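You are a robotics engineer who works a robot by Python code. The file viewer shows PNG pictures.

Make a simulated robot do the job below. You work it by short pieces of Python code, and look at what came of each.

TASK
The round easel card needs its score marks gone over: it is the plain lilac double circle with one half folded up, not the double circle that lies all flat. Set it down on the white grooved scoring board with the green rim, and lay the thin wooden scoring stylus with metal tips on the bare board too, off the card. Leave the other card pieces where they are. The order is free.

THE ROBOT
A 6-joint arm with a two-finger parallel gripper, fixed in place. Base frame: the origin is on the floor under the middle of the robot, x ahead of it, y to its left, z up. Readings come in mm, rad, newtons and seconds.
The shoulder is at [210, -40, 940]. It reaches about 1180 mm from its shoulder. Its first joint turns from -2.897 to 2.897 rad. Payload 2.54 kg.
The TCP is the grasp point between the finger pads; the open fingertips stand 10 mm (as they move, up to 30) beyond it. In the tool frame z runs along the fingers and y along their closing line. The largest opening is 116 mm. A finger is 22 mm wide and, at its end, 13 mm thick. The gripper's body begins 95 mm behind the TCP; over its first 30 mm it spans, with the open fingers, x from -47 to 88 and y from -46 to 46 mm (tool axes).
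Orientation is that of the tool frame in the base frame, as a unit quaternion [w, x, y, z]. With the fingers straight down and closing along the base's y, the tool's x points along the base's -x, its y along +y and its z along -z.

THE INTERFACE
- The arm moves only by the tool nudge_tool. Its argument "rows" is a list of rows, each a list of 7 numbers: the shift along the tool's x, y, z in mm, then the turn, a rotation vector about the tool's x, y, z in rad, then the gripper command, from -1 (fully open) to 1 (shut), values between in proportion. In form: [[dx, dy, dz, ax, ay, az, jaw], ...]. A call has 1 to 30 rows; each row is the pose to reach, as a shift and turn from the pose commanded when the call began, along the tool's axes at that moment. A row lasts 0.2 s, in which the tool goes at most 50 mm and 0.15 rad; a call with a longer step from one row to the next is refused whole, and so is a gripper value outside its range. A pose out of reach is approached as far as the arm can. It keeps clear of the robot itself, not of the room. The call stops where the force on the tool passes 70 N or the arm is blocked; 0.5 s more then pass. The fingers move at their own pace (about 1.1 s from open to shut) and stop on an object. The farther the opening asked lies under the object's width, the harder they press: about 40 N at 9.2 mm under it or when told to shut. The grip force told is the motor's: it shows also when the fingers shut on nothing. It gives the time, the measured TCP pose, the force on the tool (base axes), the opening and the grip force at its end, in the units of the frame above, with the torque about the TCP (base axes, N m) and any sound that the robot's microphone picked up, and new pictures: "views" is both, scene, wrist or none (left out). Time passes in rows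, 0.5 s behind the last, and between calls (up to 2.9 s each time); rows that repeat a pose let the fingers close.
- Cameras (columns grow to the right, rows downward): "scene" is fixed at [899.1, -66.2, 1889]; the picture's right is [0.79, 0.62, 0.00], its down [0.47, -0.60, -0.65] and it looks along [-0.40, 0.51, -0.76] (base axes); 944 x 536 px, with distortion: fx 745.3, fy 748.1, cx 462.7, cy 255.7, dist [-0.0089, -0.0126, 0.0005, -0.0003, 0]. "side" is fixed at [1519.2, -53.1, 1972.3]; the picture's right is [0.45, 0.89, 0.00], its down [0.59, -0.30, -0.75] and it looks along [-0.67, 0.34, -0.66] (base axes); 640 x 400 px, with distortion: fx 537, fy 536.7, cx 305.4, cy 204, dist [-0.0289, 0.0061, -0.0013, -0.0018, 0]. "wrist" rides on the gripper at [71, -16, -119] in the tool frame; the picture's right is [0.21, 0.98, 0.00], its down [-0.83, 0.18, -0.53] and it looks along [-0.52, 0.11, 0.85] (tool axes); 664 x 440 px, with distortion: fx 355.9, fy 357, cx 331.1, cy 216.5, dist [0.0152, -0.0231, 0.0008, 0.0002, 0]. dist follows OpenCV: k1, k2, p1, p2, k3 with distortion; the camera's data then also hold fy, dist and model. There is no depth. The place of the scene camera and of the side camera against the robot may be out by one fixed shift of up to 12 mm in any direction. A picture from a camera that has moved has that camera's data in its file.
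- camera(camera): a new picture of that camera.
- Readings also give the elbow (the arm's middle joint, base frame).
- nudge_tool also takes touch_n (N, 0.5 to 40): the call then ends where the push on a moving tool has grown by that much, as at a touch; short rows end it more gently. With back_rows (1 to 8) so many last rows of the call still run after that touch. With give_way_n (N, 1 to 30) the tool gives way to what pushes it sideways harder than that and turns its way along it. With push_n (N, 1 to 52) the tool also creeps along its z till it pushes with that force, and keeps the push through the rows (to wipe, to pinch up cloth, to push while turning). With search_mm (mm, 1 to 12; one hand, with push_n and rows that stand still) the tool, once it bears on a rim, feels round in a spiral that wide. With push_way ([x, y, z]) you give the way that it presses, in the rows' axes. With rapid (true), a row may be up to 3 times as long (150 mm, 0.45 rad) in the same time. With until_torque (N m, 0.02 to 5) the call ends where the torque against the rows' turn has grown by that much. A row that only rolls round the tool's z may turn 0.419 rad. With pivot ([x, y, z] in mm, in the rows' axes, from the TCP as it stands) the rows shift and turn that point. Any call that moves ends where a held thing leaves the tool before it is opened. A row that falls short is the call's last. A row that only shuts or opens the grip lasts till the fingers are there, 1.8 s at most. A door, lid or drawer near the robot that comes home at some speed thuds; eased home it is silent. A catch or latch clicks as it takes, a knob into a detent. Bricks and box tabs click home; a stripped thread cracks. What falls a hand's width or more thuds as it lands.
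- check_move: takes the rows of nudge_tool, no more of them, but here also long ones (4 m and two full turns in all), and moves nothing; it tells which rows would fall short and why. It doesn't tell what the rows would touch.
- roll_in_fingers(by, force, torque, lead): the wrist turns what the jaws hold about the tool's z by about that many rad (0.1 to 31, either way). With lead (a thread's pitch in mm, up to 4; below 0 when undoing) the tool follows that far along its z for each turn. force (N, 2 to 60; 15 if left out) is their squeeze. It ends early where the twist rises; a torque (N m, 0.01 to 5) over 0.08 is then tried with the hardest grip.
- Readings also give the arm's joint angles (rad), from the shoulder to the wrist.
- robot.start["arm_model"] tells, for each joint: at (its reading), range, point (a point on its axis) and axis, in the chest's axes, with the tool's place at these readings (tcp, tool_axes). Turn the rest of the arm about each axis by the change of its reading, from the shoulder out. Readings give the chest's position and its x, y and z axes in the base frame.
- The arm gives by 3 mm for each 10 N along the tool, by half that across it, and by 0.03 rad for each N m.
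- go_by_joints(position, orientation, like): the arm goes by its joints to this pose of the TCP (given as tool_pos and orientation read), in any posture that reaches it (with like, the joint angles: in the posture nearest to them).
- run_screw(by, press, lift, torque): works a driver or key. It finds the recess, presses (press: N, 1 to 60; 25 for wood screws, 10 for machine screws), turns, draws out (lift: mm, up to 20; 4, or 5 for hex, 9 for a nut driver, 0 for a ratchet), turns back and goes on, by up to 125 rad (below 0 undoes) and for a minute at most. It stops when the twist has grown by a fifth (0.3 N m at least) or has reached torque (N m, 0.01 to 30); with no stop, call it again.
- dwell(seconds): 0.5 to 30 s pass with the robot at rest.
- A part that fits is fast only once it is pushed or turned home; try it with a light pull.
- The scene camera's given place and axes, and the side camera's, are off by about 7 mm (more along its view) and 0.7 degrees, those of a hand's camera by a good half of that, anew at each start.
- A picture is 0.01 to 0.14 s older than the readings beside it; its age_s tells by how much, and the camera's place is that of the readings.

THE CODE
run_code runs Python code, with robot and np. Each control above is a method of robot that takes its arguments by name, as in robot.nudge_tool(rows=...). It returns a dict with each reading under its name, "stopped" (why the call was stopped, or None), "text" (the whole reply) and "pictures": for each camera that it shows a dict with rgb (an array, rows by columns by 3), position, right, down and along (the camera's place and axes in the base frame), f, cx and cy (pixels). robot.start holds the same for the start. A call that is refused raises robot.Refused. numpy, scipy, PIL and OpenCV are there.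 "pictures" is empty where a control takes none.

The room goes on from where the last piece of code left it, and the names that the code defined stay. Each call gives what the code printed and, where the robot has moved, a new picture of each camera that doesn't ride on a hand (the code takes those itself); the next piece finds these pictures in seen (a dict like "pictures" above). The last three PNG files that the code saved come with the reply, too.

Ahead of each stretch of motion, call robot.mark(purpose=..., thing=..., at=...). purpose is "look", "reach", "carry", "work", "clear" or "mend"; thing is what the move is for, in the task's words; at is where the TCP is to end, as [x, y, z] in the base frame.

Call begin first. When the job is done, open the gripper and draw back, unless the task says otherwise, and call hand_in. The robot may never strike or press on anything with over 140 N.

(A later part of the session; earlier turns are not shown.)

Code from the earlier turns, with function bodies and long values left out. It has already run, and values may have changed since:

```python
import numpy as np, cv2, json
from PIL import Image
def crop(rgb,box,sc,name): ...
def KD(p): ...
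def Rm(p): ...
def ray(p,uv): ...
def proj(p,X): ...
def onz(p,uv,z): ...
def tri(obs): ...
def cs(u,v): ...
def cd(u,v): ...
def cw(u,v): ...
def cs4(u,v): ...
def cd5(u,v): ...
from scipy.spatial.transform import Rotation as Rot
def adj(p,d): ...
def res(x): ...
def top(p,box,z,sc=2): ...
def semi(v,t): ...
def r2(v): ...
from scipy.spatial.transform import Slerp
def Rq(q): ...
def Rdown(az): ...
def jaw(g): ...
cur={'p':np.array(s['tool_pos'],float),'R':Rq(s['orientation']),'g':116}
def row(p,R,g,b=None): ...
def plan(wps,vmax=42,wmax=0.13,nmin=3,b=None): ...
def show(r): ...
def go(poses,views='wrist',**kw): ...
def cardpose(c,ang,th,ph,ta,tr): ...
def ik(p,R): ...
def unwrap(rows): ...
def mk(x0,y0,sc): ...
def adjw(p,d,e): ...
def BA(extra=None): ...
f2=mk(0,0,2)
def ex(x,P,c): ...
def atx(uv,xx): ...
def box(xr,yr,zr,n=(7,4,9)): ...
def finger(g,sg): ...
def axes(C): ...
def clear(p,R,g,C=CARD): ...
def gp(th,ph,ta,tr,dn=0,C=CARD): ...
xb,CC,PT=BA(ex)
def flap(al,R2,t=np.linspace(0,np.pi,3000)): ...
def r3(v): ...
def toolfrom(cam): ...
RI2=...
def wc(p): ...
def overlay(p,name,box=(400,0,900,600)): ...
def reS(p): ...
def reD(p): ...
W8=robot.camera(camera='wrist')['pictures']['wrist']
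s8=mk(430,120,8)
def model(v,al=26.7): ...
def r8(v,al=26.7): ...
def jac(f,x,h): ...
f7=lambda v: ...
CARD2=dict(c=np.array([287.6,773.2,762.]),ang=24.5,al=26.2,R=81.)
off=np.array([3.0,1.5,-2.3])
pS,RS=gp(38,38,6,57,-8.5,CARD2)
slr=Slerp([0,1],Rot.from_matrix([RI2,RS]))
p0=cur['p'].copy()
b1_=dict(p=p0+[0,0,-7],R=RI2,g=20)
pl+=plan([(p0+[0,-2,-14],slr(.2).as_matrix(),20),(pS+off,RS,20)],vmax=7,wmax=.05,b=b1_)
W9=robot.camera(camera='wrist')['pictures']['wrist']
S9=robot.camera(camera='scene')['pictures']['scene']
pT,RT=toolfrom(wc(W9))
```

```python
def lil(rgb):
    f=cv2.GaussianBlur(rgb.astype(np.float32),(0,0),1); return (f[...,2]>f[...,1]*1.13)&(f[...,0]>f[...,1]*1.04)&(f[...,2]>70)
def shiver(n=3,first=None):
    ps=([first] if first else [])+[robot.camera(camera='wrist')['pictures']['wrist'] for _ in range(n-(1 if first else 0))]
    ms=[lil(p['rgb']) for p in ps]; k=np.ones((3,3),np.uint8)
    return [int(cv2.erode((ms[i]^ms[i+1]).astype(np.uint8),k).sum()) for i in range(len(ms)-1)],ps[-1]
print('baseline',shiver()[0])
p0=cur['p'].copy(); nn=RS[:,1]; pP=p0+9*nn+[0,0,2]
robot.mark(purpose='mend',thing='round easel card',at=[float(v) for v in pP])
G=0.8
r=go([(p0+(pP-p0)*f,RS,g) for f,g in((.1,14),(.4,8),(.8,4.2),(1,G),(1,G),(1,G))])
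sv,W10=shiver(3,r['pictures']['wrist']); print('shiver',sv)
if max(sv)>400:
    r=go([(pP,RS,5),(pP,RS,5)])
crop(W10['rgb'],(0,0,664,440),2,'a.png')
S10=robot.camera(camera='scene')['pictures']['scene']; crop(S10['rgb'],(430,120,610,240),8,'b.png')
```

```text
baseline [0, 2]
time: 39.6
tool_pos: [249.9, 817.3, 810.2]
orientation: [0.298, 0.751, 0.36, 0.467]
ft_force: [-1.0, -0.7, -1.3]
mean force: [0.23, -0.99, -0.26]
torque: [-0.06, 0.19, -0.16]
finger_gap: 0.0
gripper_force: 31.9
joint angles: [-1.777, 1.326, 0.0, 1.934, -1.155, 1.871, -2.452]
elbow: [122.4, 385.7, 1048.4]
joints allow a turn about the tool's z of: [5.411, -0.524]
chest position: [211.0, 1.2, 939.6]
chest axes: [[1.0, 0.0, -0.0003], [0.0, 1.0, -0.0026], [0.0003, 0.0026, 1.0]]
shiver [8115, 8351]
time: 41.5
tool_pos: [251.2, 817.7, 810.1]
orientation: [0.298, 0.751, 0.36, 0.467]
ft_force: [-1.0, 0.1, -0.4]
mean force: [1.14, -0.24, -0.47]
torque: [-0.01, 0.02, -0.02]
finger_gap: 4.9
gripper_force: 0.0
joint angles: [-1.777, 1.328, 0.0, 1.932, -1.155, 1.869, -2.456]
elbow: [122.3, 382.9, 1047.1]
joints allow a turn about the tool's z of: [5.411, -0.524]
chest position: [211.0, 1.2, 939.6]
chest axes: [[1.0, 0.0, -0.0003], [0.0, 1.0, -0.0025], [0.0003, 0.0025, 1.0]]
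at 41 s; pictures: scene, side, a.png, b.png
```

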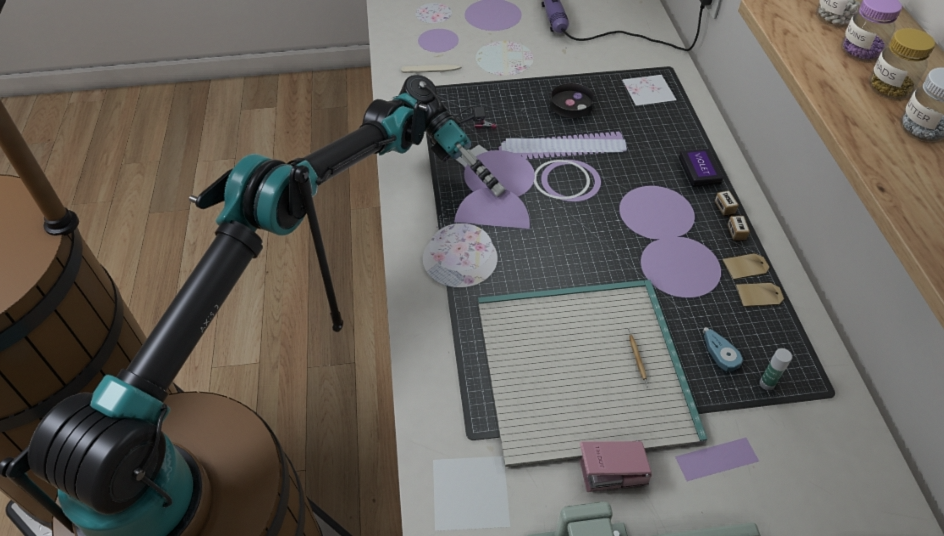

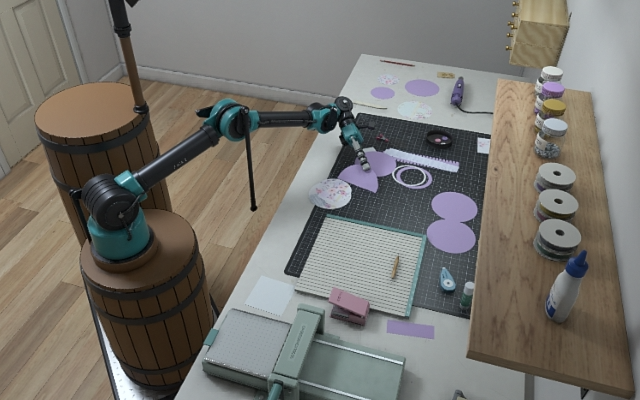

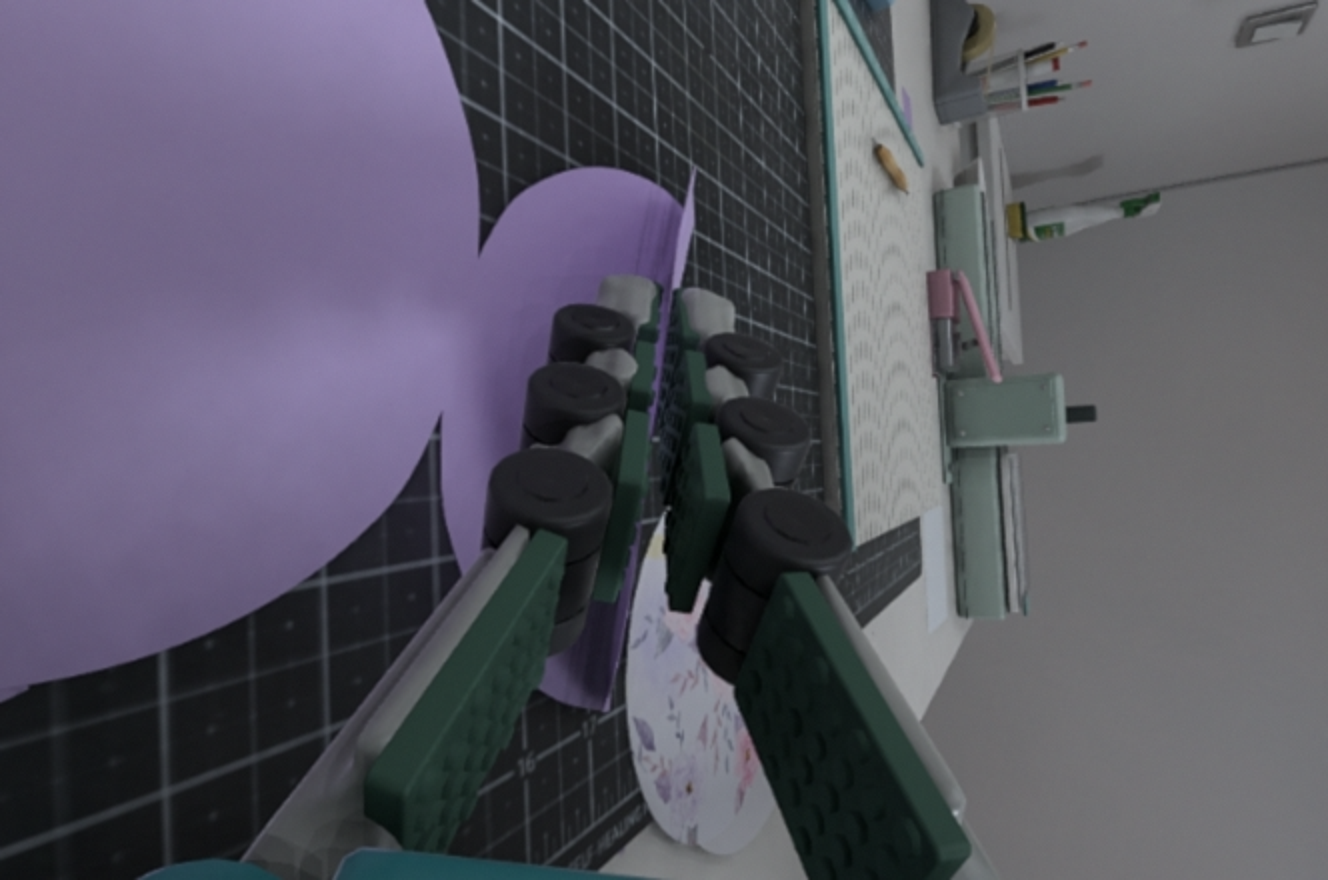

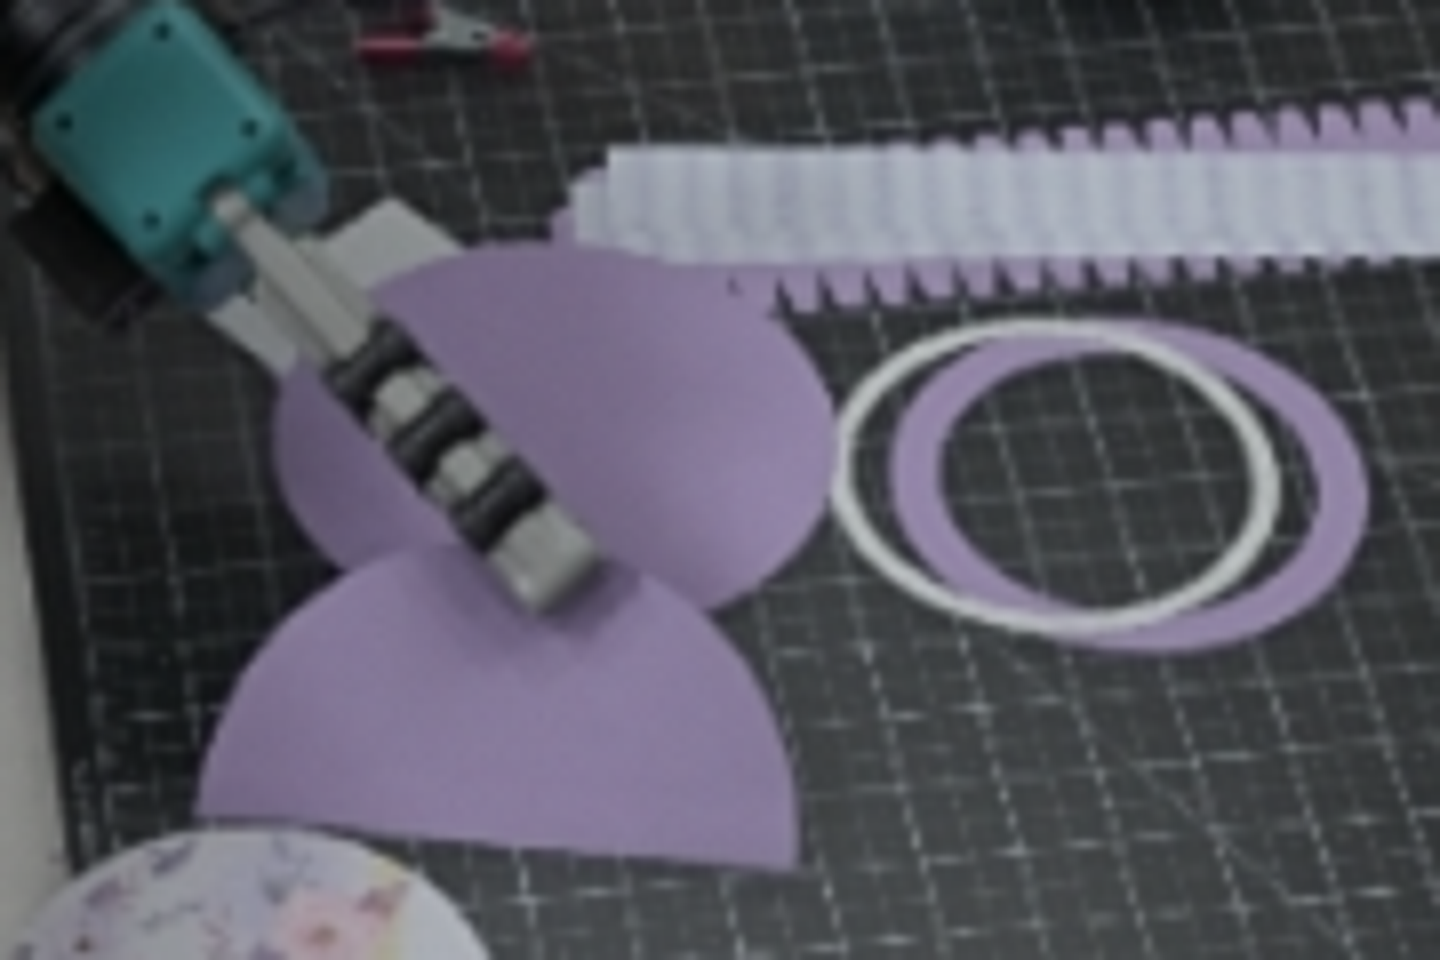

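```python
sv,W11=shiver(); print(sv)
S11=robot.camera(camera='scene')['pictures']['scene']; D11=robot.camera(camera='side')['pictures']['side']
bx=(60,440,700,1190)
Image.fromarray(np.hstack([top(CC['S'],bx,762,1.55),top(reS(S11),bx,762,1.55),top(reD(D11),bx,762,1.55)])).save('a.png')
crop(W11['rgb'],(0,0,664,440),2,'b.png'); crop(S11['rgb'],(430,120,610,240),8,'c.png')
```

```text
[3, 4]
at 41 s; pictures: a.png, b.png, c.png
```

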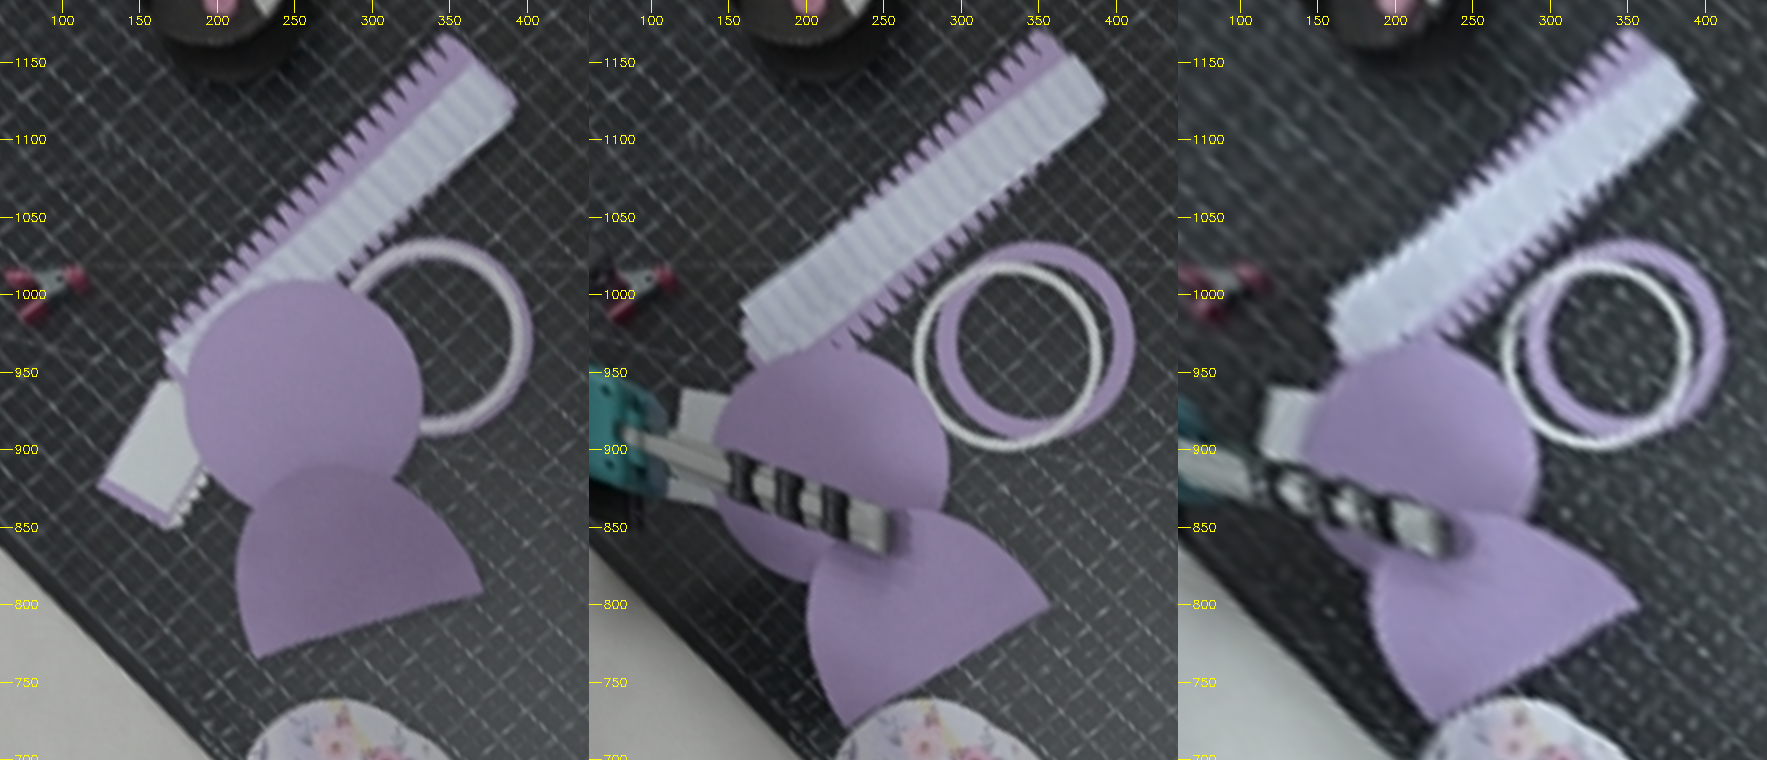

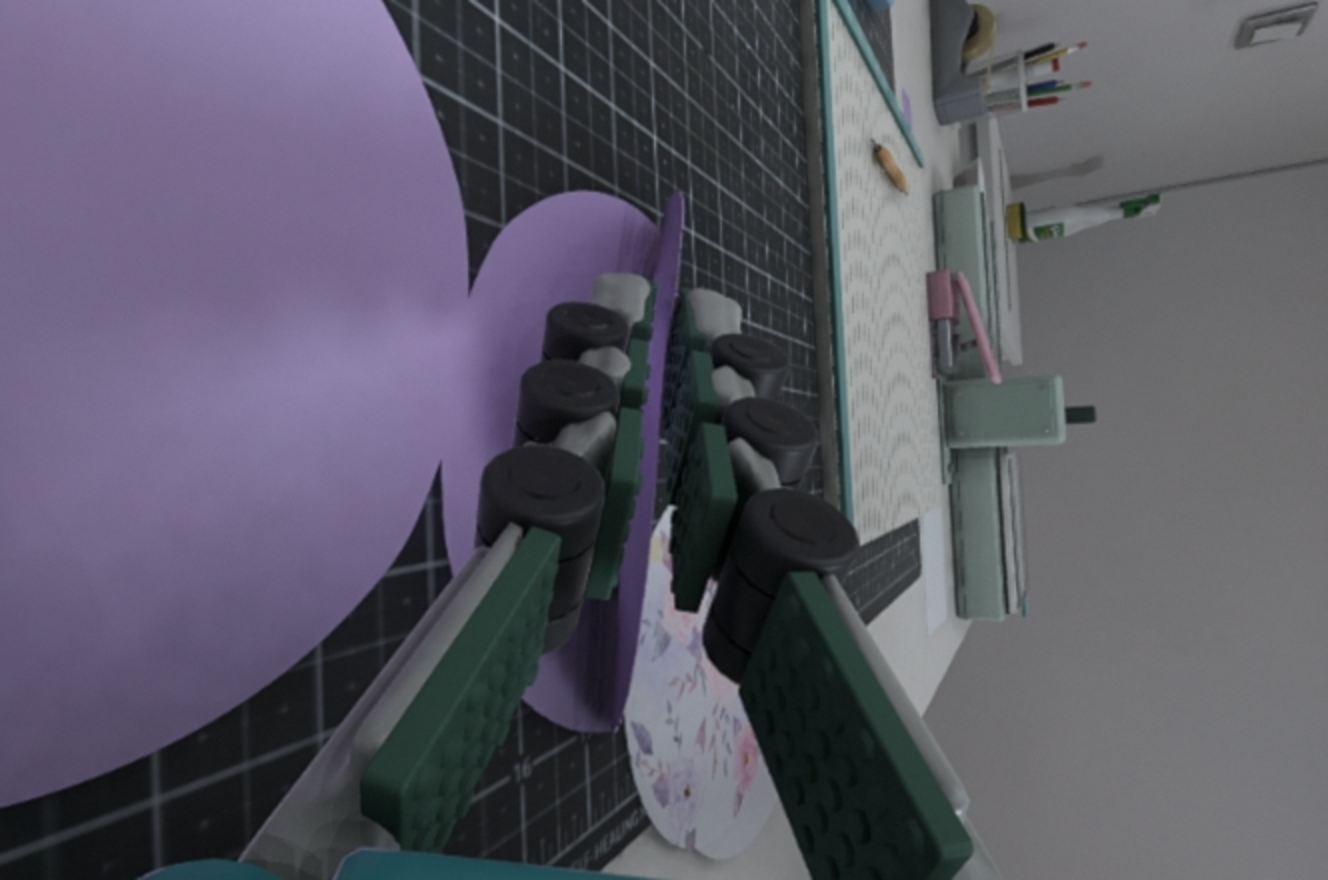

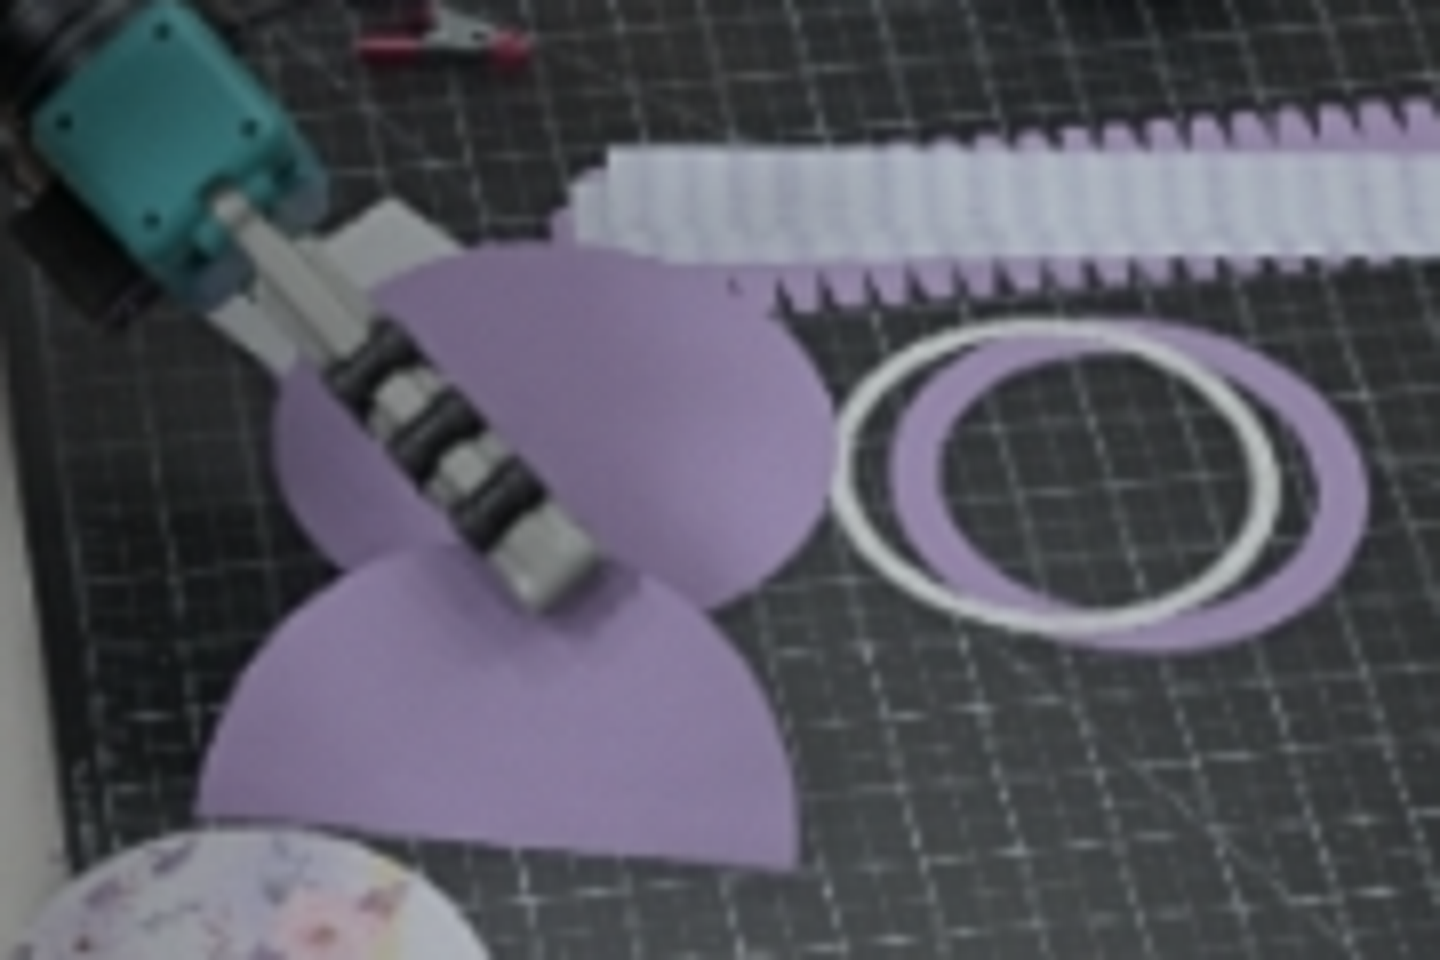

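```python
C11=wc(W11); pT,RT=toolfrom(C11); print(pT,cur['p']-pT)
fL=onz(CC['S'],s8(193,820),762); fR=onz(CC['S'],s8(797,868),762); print(fL,fR,onz(C11,f2(617,733),762))
print('notch',onz(C11,f2(469,296),762.5),onz(C11,f2(441,460),762.5))
c3=(fL+fR)/2; ang3=np.degrees(np.arctan2(*(fR-fL)[[1,0]])); print(c3,ang3)
def flapC(c,ang,al,t=np.linspace(0,np.pi,2000)):
    a,b,u,n=axes(dict(ang=ang,al=al)); return c+77.4*np.cos(t)[:,None]*a+82*np.sin(t)[:,None]*u
for al in(32,34,36,38,40,42):
    Cv=flapC(c3,ang3,al); e=[s8(*q) for q in((225,700),(290,612),(400,550),(640,570),(710,615),(775,715))]
    uv=proj(CC['S'],Cv); uw=proj(C11,Cv)
    print(al,np.round([np.min(np.linalg.norm(uv-q,axis=1)) for q in e],1),np.round([np.min(np.linalg.norm(uw-f2(*q),axis=1)) for q in((680,191),(682,250),(650,550),(635,660))],1))
CARD3=dict(c=c3,ang=ang3,al=38.,R=81.)
a3,b3,u3,n3=axes(CARD3)
for xx in(-11,11):
    for zz in(30,0): q=pT+RT@np.array([xx,0,zz])-c3; print(xx,zz,q@a3,q@u3,q@n3)
```

```text
[248.42 818.72 811.05] [ 1.59  2.51 -2.49]
[225.6  719.07 762.  ] [357.77 800.26 762.  ] [224.65 717.02 762.  ]
notch [267.37 836.11 762.5 ] [235.04 816.91 762.5 ]
[291.68 759.67 762.  ] 31.559758853158367
32 [0.4 0.5 0.3 0.4 0.4 0.3] [ 8.6 12.9 10.5  7.6]
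34 [0.3 0.3 0.6 0.6 0.3 0.3] [5.1 6.8 3.9 3. ]
36 [0.3 0.1 0.8 0.8 0.2 0.2] [1.6 0.8 2.6 1.7]
38 [0.2 0.  1.  1.  0.1 0.2] [0.3 5.2 9.  6.3]
40 [0.1 0.1 1.2 1.1 0.  0.2] [ 1.1 10.9 15.4 10.7]
42 [0.1 0.2 1.3 1.2 0.  0.1] [ 2.7 14.4 21.6 15. ]
-11 30 8.190697393189078 59.05023415568728 -5.517617992787237
-11 0 -13.513819875194763 79.71792156458709 -6.844504315887698
11 30 23.303683181068795 74.99570033339478 -4.360134104807919
11 0 1.5991659126849012 95.66338774229459 -5.687020427908234
at 41 s; pictures: none, as the robot has not moved
```

```python
CARD3=dict(c=c3,ang=ang3,al=26.2,R=81.); off=np.array([2.4,1.9,-2.1])
for th,ph in((32,42),(34,42),(34,45),(36,45)):
  for ta,tr in((8,56),):
        best=None
        for dn in np.arange(-20,4,.5):
            p,R=gp(th,ph,ta,tr,dn,CARD3); c=clear(p,R,16,CARD3); sc_=min(c['lo_flap'],c['lo_table']-1.5)
            if best is None or sc_>best[0]: best=(sc_,dn,c)
        print(th,ph,ta,tr,best)
pS3,RS3=gp(34,42,8,56,-7,CARD3)
slr=Slerp([0,1],Rot.from_matrix([RS,RS3])); p0=cur['p'].copy()
pl=[(p0+[0,0,-2],RS,10),(p0+[0,0,-6],RS,16)]
pl+=plan([(p0+[0,-1,-12],slr(.2).as_matrix(),16),(pS3+off,RS3,16)],vmax=7,wmax=.05,b=dict(p=p0+[0,0,-6],R=RS,g=16))
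for q in pl: print(q[0],clear(q[0]-off,q[1],q[2],CARD3))
print(robot.check_move(rows=[row(*q) for q in pl])['text'])
```

```text
32 42 8 56 (3.0999999999999996, np.float64(-3.5), {'lo_flap': 3.4, 'lo_table': 4.6, 'up_flap': 9.3, 'bodyN': 13.5, 'bodyR': 19.8, 'reach': 894})
34 42 8 56 (2.9000000000000004, np.float64(-6.0), {'lo_flap': 3.2, 'lo_table': 4.4, 'up_flap': 8.5, 'bodyN': 15.4, 'bodyR': 22.1, 'reach': 891})
34 45 8 56 (3.0999999999999996, np.float64(-6.0), {'lo_flap': 3.1, 'lo_table': 4.6, 'up_flap': 8.5, 'bodyN': 19.0, 'bodyR': 25.3, 'reach': 902})
36 45 8 56 (2.8, np.float64(-8.5), {'lo_flap': 2.8, 'lo_table': 4.5, 'up_flap': 7.7, 'bodyN': 21.2, 'bodyR': 27.9, 'reach': 898})
[250.01 821.22 806.56] {'lo_flap': -4.3, 'lo_table': 15.8, 'up_flap': 9.4, 'bodyN': 23.6, 'bodyR': 31.6, 'reach': 907}
[250.01 821.22 802.56] {'lo_flap': 2.0, 'lo_table': 9.4, 'up_flap': 8.8, 'bodyN': 19.6, 'bodyR': 27.6, 'reach': 907}
[250.01 820.91 798.52] {'lo_flap': 5.3, 'lo_table': 5.4, 'up_flap': 5.4, 'bodyN': 15.6, 'bodyR': 23.5, 'reach': 906}
[249.47 818.1  796.56] {'lo_flap': 6.2, 'lo_table': 3.4, 'up_flap': 4.9, 'bodyN': 14.0, 'bodyR': 21.3, 'reach': 901}
[247.63 813.21 796.61] {'lo_flap': 4.8, 'lo_table': 3.5, 'up_flap': 6.7, 'bodyN': 14.4, 'bodyR': 21.2, 'reach': 894}
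[246.85 811.16 796.64] {'lo_flap': 4.2, 'lo_table': 3.5, 'up_flap': 7.5, 'bodyN': 14.6, 'bodyR': 21.3, 'reach': 891}
every row is in reach
at 41 s; pictures: scene, side
```

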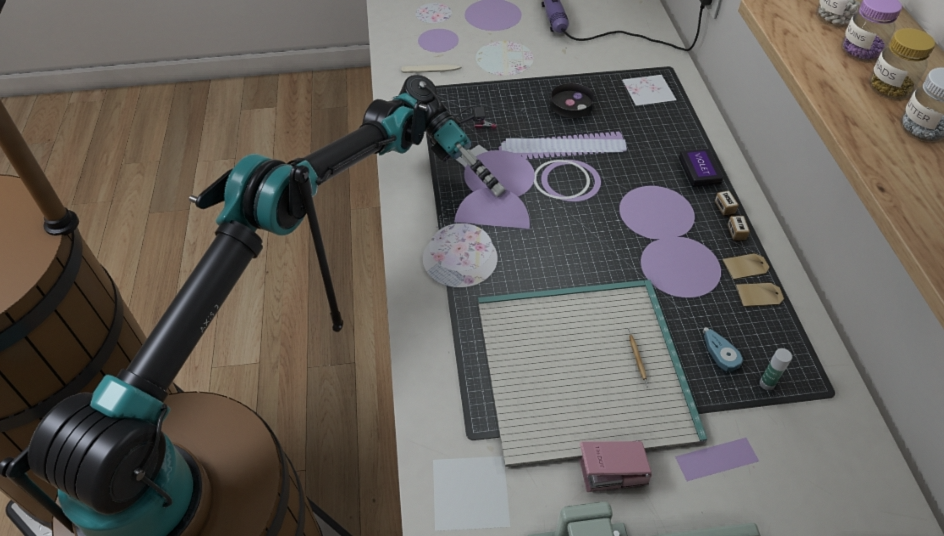

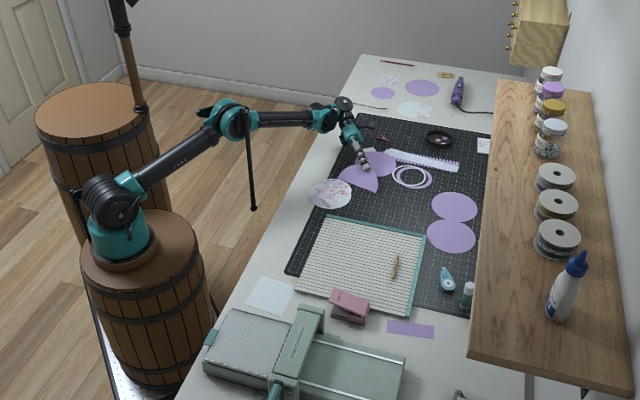

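```python
pS3,RS3=gp(34,43,8,55.5,-5.3,CARD3); print(clear(pS3,RS3,16,CARD3))
slr=Slerp([0,1],Rot.from_matrix([RS,RS3]))
pl=[(p0+[0,0,-2],RS,10),(p0+[0,0,-6],RS,16)]
pl+=plan([(p0+[0,-1.5,-10.5],slr(.2).as_matrix(),16),(pS3+off,RS3,16)],vmax=7,wmax=.05,b=dict(p=p0+[0,0,-6],R=RS,g=16))
robot.mark(purpose='mend',thing='round easel card',at=[float(v) for v in pS3])
r=go(pl)
W12=r['pictures']['wrist']; crop(W12['rgb'],(0,0,664,440),2,'a.png')
S12=robot.camera(camera='scene')['pictures']['scene']; crop(S12['rgb'],(430,120,610,240),8,'b.png')
pT,RT=toolfrom(wc(W12)); print(pT,cur['p']-pT,clear(pT,RT,16,CARD3))
```

```text
{'lo_flap': 2.4, 'lo_table': 4.7, 'up_flap': 9.1, 'bodyN': 17.0, 'bodyR': 23.5, 'reach': 893}
time: 43.0
tool_pos: [247.0, 807.2, 799.5]
orientation: [0.316, 0.727, 0.402, 0.457]
ft_force: [-0.8, -0.4, 0.0]
torque: [0.05, 0.02, -0.02]
finger_gap: 15.8
gripper_force: 0.1
joint angles: [-1.785, 1.295, 0.0, 2.002, -1.161, 1.859, -2.553]
elbow: [118.1, 377.3, 1061.1]
joints allow a turn about the tool's z of: [5.411, -0.349]
chest position: [211.0, 1.1, 939.6]
chest axes: [[1.0, 0.0, -0.0003], [0.0, 1.0, -0.0025], [0.0003, 0.0025, 1.0]]
[243.84 807.41 799.96] [ 3.85  3.04 -1.98] {'lo_flap': 2.4, 'lo_table': 4.6, 'up_flap': 8.9, 'bodyN': 17.0, 'bodyR': 23.6, 'reach': 890}
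at 43 s; pictures: scene, side, a.png, b.png
```

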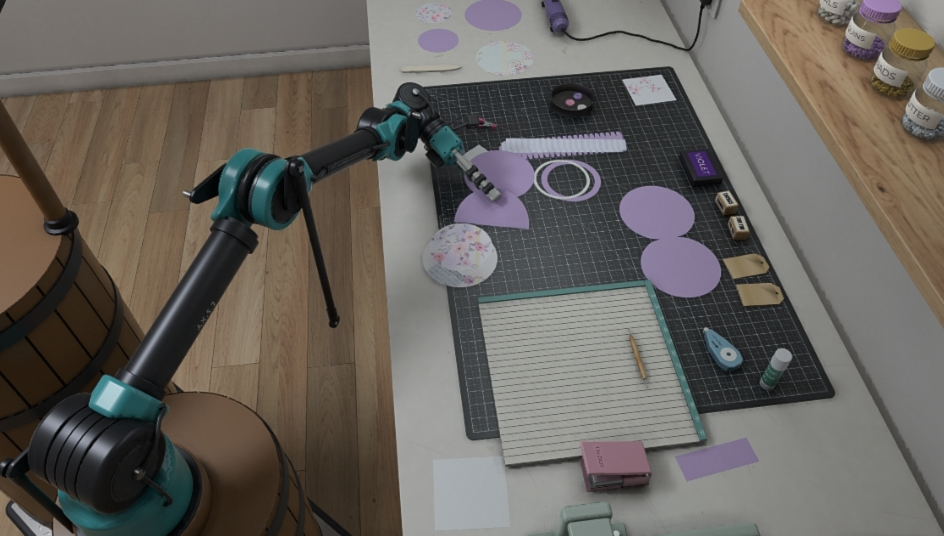

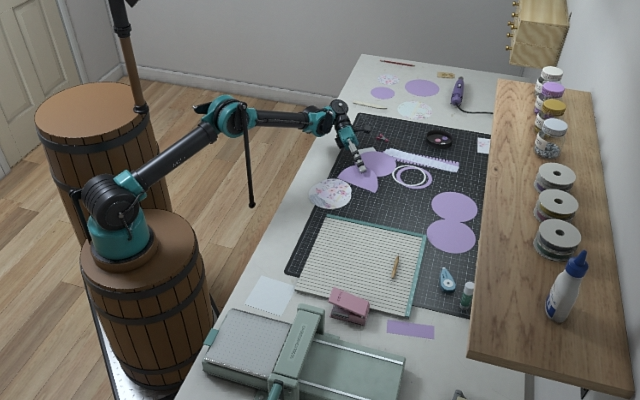

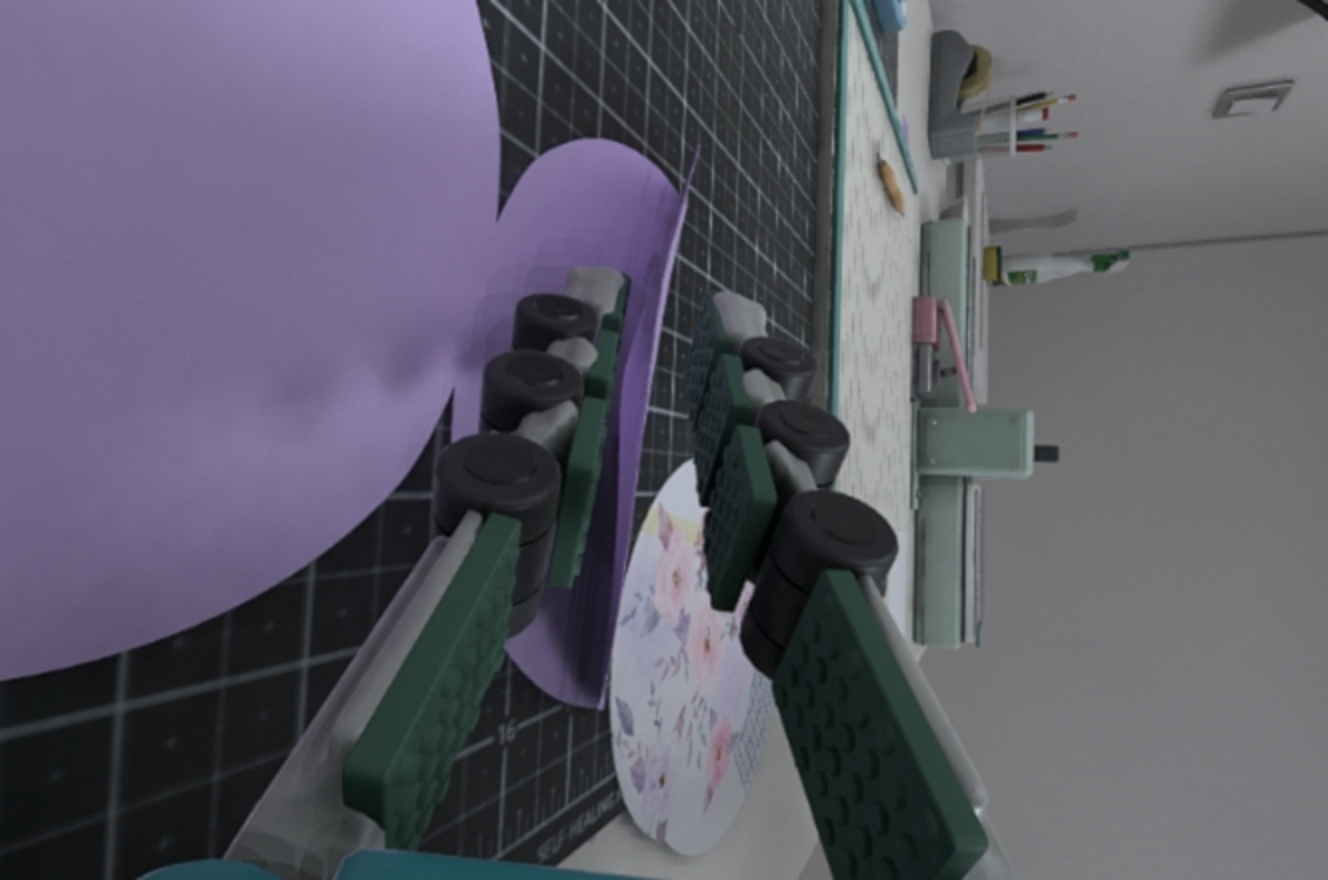

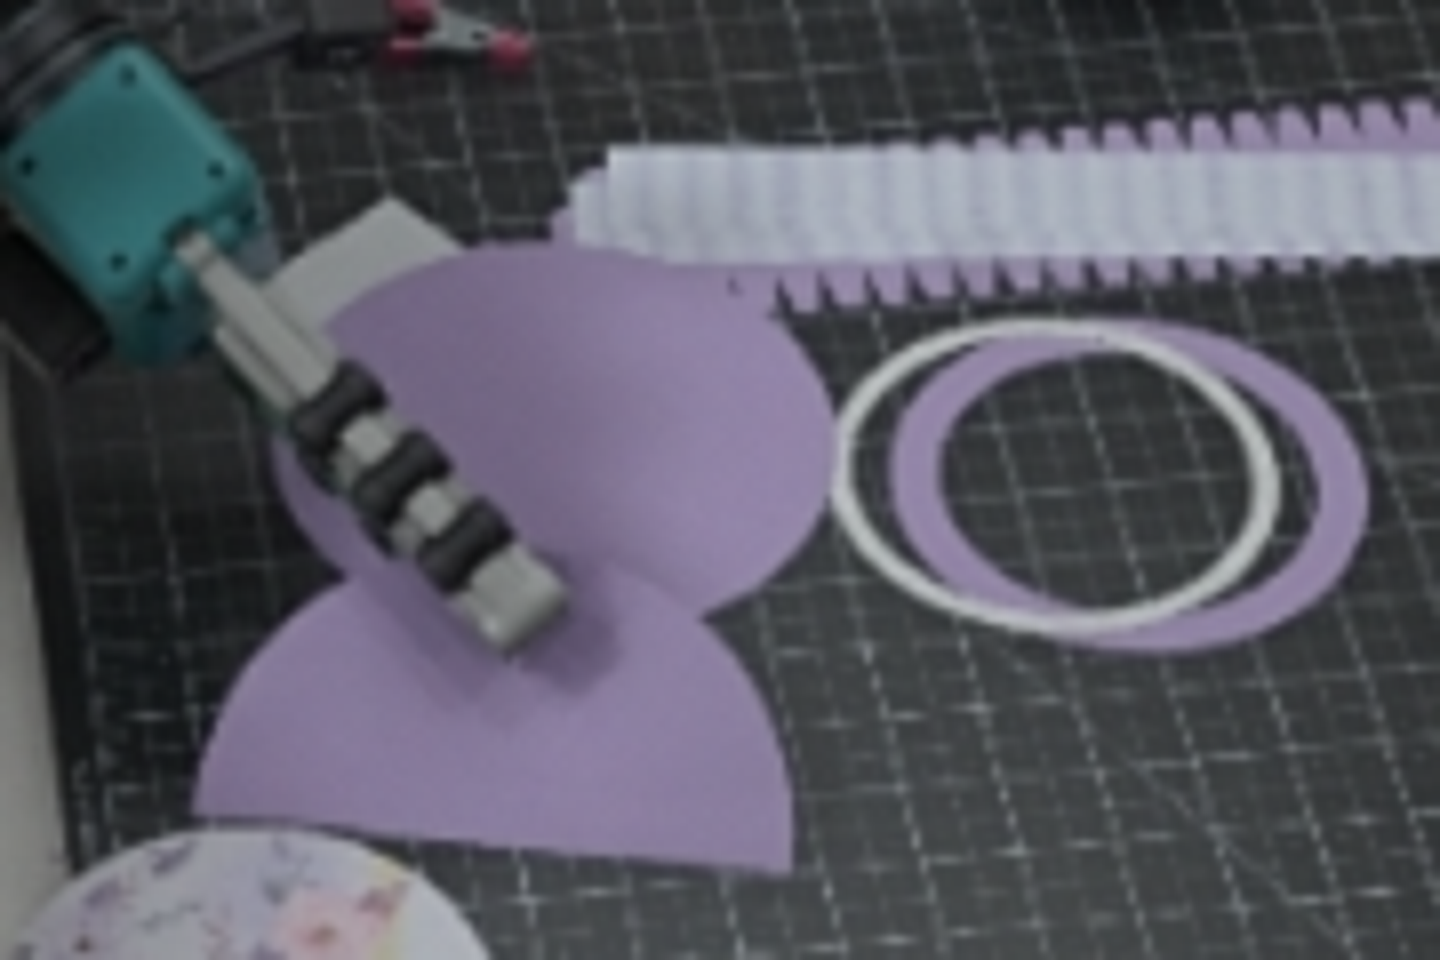

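```python
p0=cur['p'].copy(); pP=p0+5.5*RS3[:,1]+[0,0,1]
robot.mark(purpose='reach',thing='round easel card',at=[float(v) for v in pP-off])
G=3.0
r=go([(p0+(pP-p0)*f,RS3,g) for f,g in((.2,11),(.6,6.5),(1,G),(1,G))])
sv,W13=shiver(3,r['pictures']['wrist']); print('shiver',sv)
if min(sv)>400:
    r=go([(pP,RS3,6.5),(pP,RS3,6.5)])
crop(W13['rgb'],(0,0,664,440),2,'a.png')
S13=robot.camera(camera='scene')['pictures']['scene']; crop(S13['rgb'],(430,120,610,240),8,'b.png')
```

```text
time: 43.9
tool_pos: [249.1, 803.5, 805.2]
orientation: [0.317, 0.727, 0.402, 0.458]
ft_force: [0.6, -0.4, 0.6]
torque: [-0.01, 0.03, -0.02]
finger_gap: 3.4
gripper_force: 0.3
joint angles: [-1.784, 1.279, 0.0, 2.005, -1.161, 1.857, -2.557]
elbow: [119.7, 378.2, 1067.2]
joints allow a turn about the tool's z of: [5.411, -0.349]
chest position: [211.0, 1.1, 939.6]
chest axes: [[1.0, 0.0, -0.0003], [0.0, 1.0, -0.0024], [0.0003, 0.0024, 1.0]]
shiver [4, 3]
at 44 s; pictures: scene, side, a.png, b.png
```

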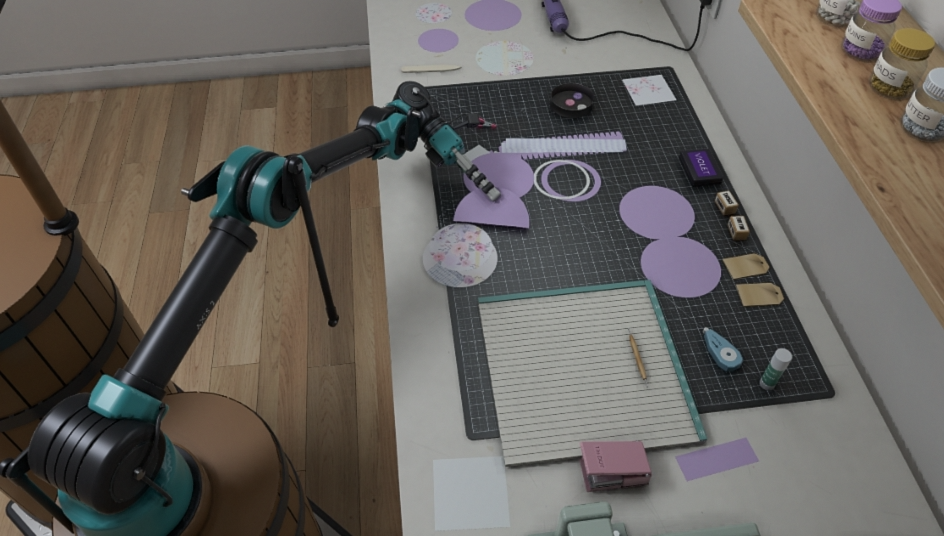

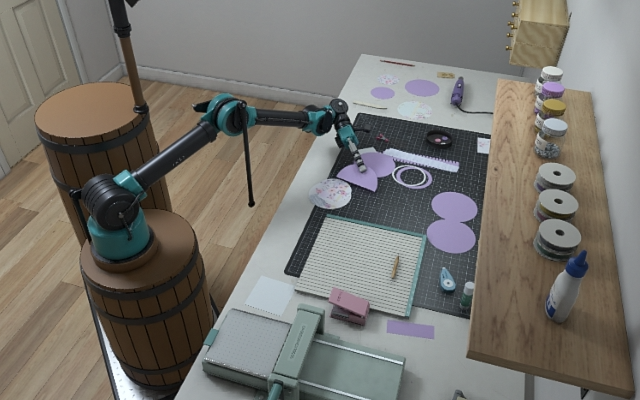

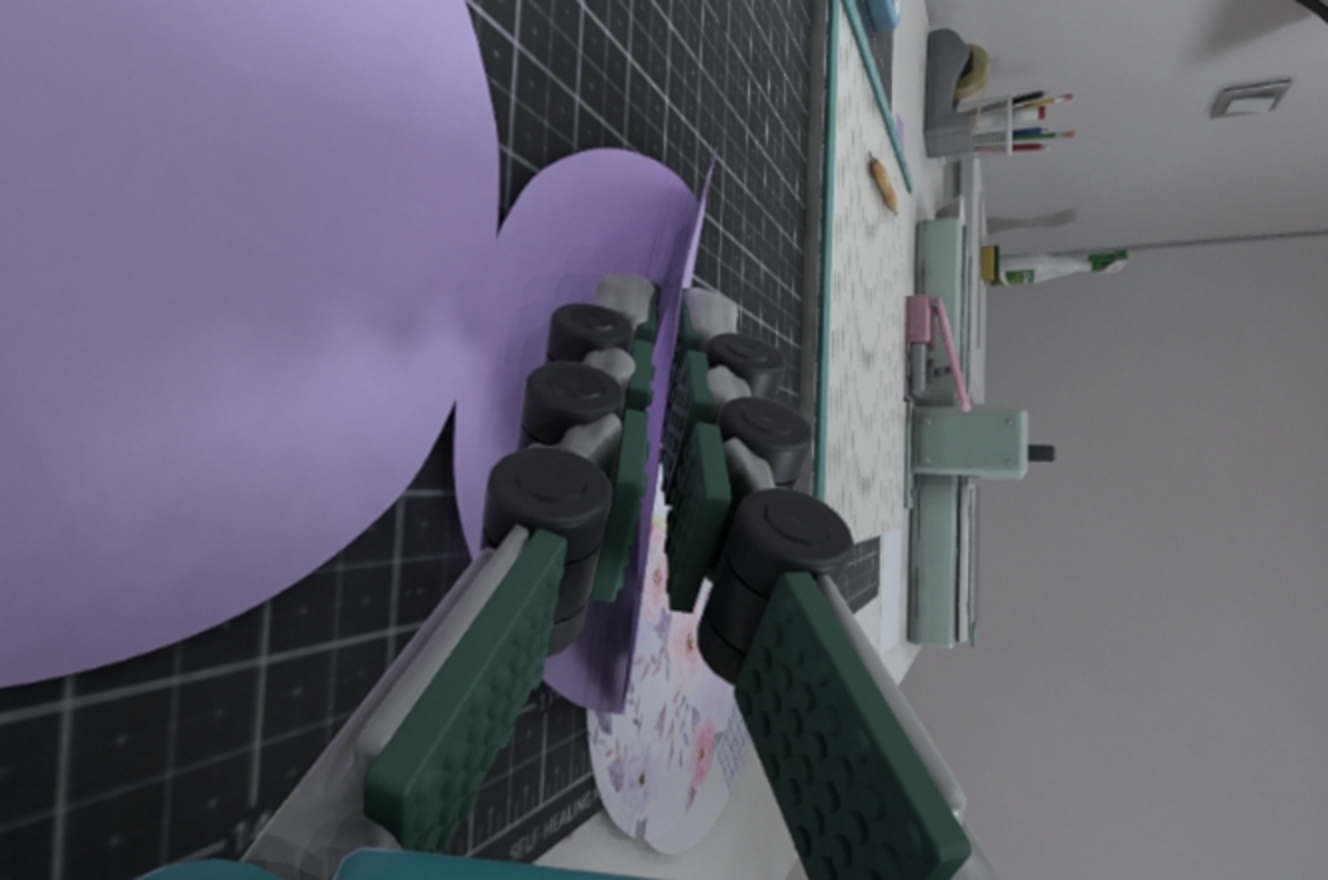

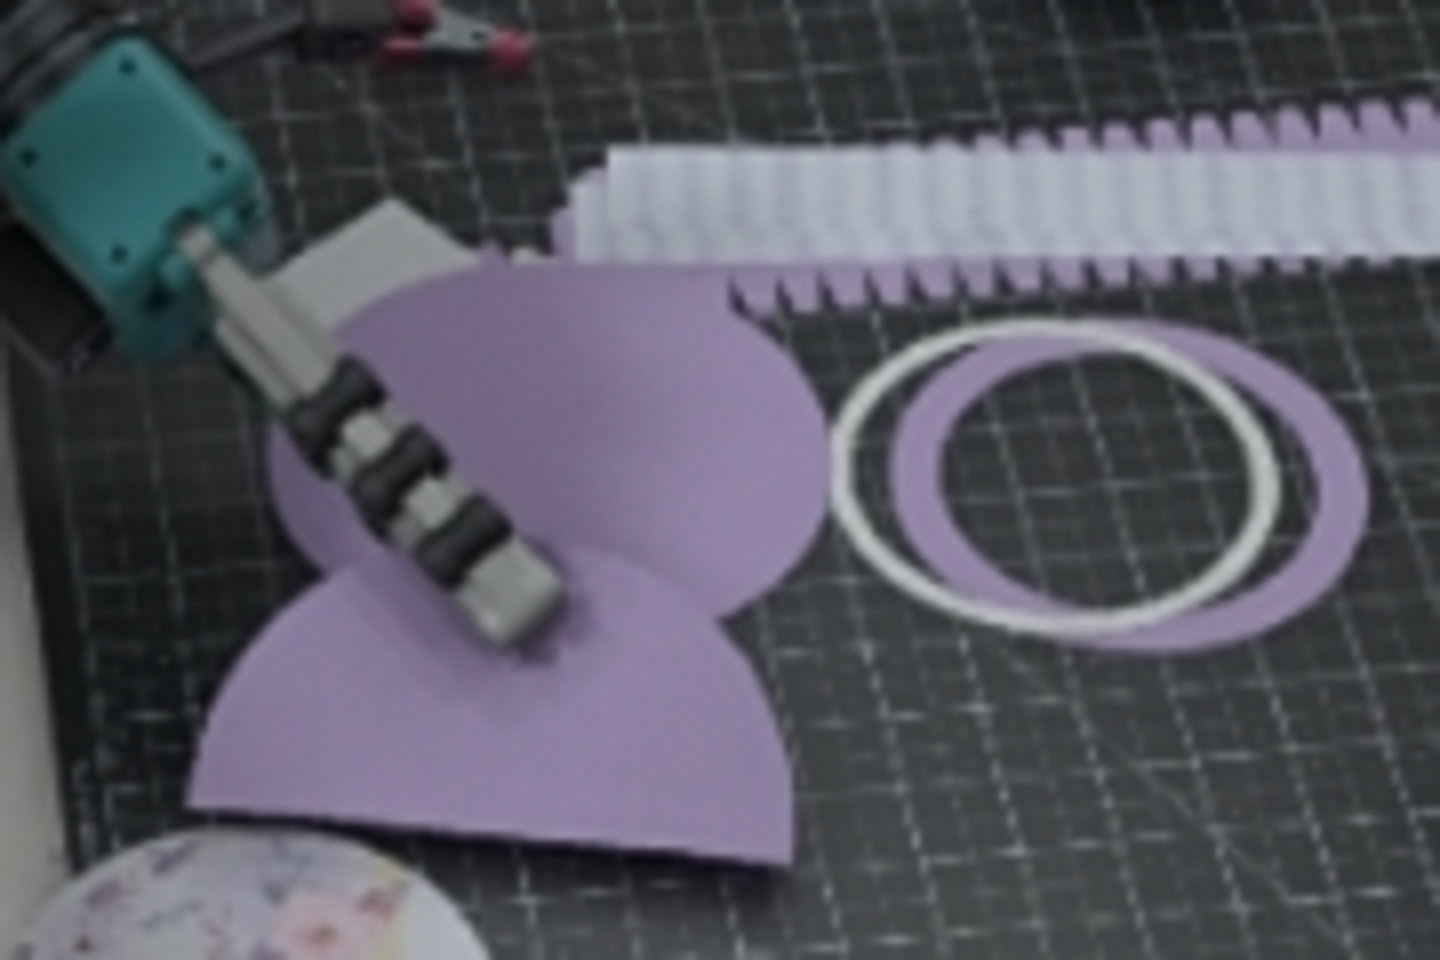

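```python
robot.mark(purpose='carry',thing='round easel card',at=[float(v) for v in cur['p']-off+[0,0,55]])
a3,b3,_,_=axes(CARD3)
r=go(plan([(cur['p']+[0,0,55]+4*b3,RS3,G)],vmax=11))
sv,W14=shiver(3,r['pictures']['wrist']); print('shiver',sv)
crop(W14['rgb'],(0,0,664,440),2,'a.png')
S14=robot.camera(camera='scene')['pictures']['scene']; crop(S14['rgb'],(420,100,600,235),8,'b.png')
D14=robot.camera(camera='side')['pictures']['side']; crop(D14['rgb'],(310,110,440,205),10,'c.png')
```

```text
time: 45.7
tool_pos: [246.9, 807.1, 860.0]
orientation: [0.317, 0.727, 0.402, 0.458]
ft_force: [0.4, 0.0, 0.4]
torque: [-0.03, -0.02, -0.01]
finger_gap: 3.4
gripper_force: 0.0
joint angles: [-1.785, 1.22, 0.0, 1.925, -1.161, 1.861, -2.555]
elbow: [121.5, 370.0, 1093.5]
joints allow a turn about the tool's z of: [5.411, -0.349]
chest position: [211.0, 1.1, 939.6]
chest axes: [[1.0, 0.0, -0.0003], [0.0, 1.0, -0.0025], [0.0003, 0.0025, 1.0]]
shiver [0, 2]
at 46 s; pictures: scene, side, a.png, b.png, c.png
```

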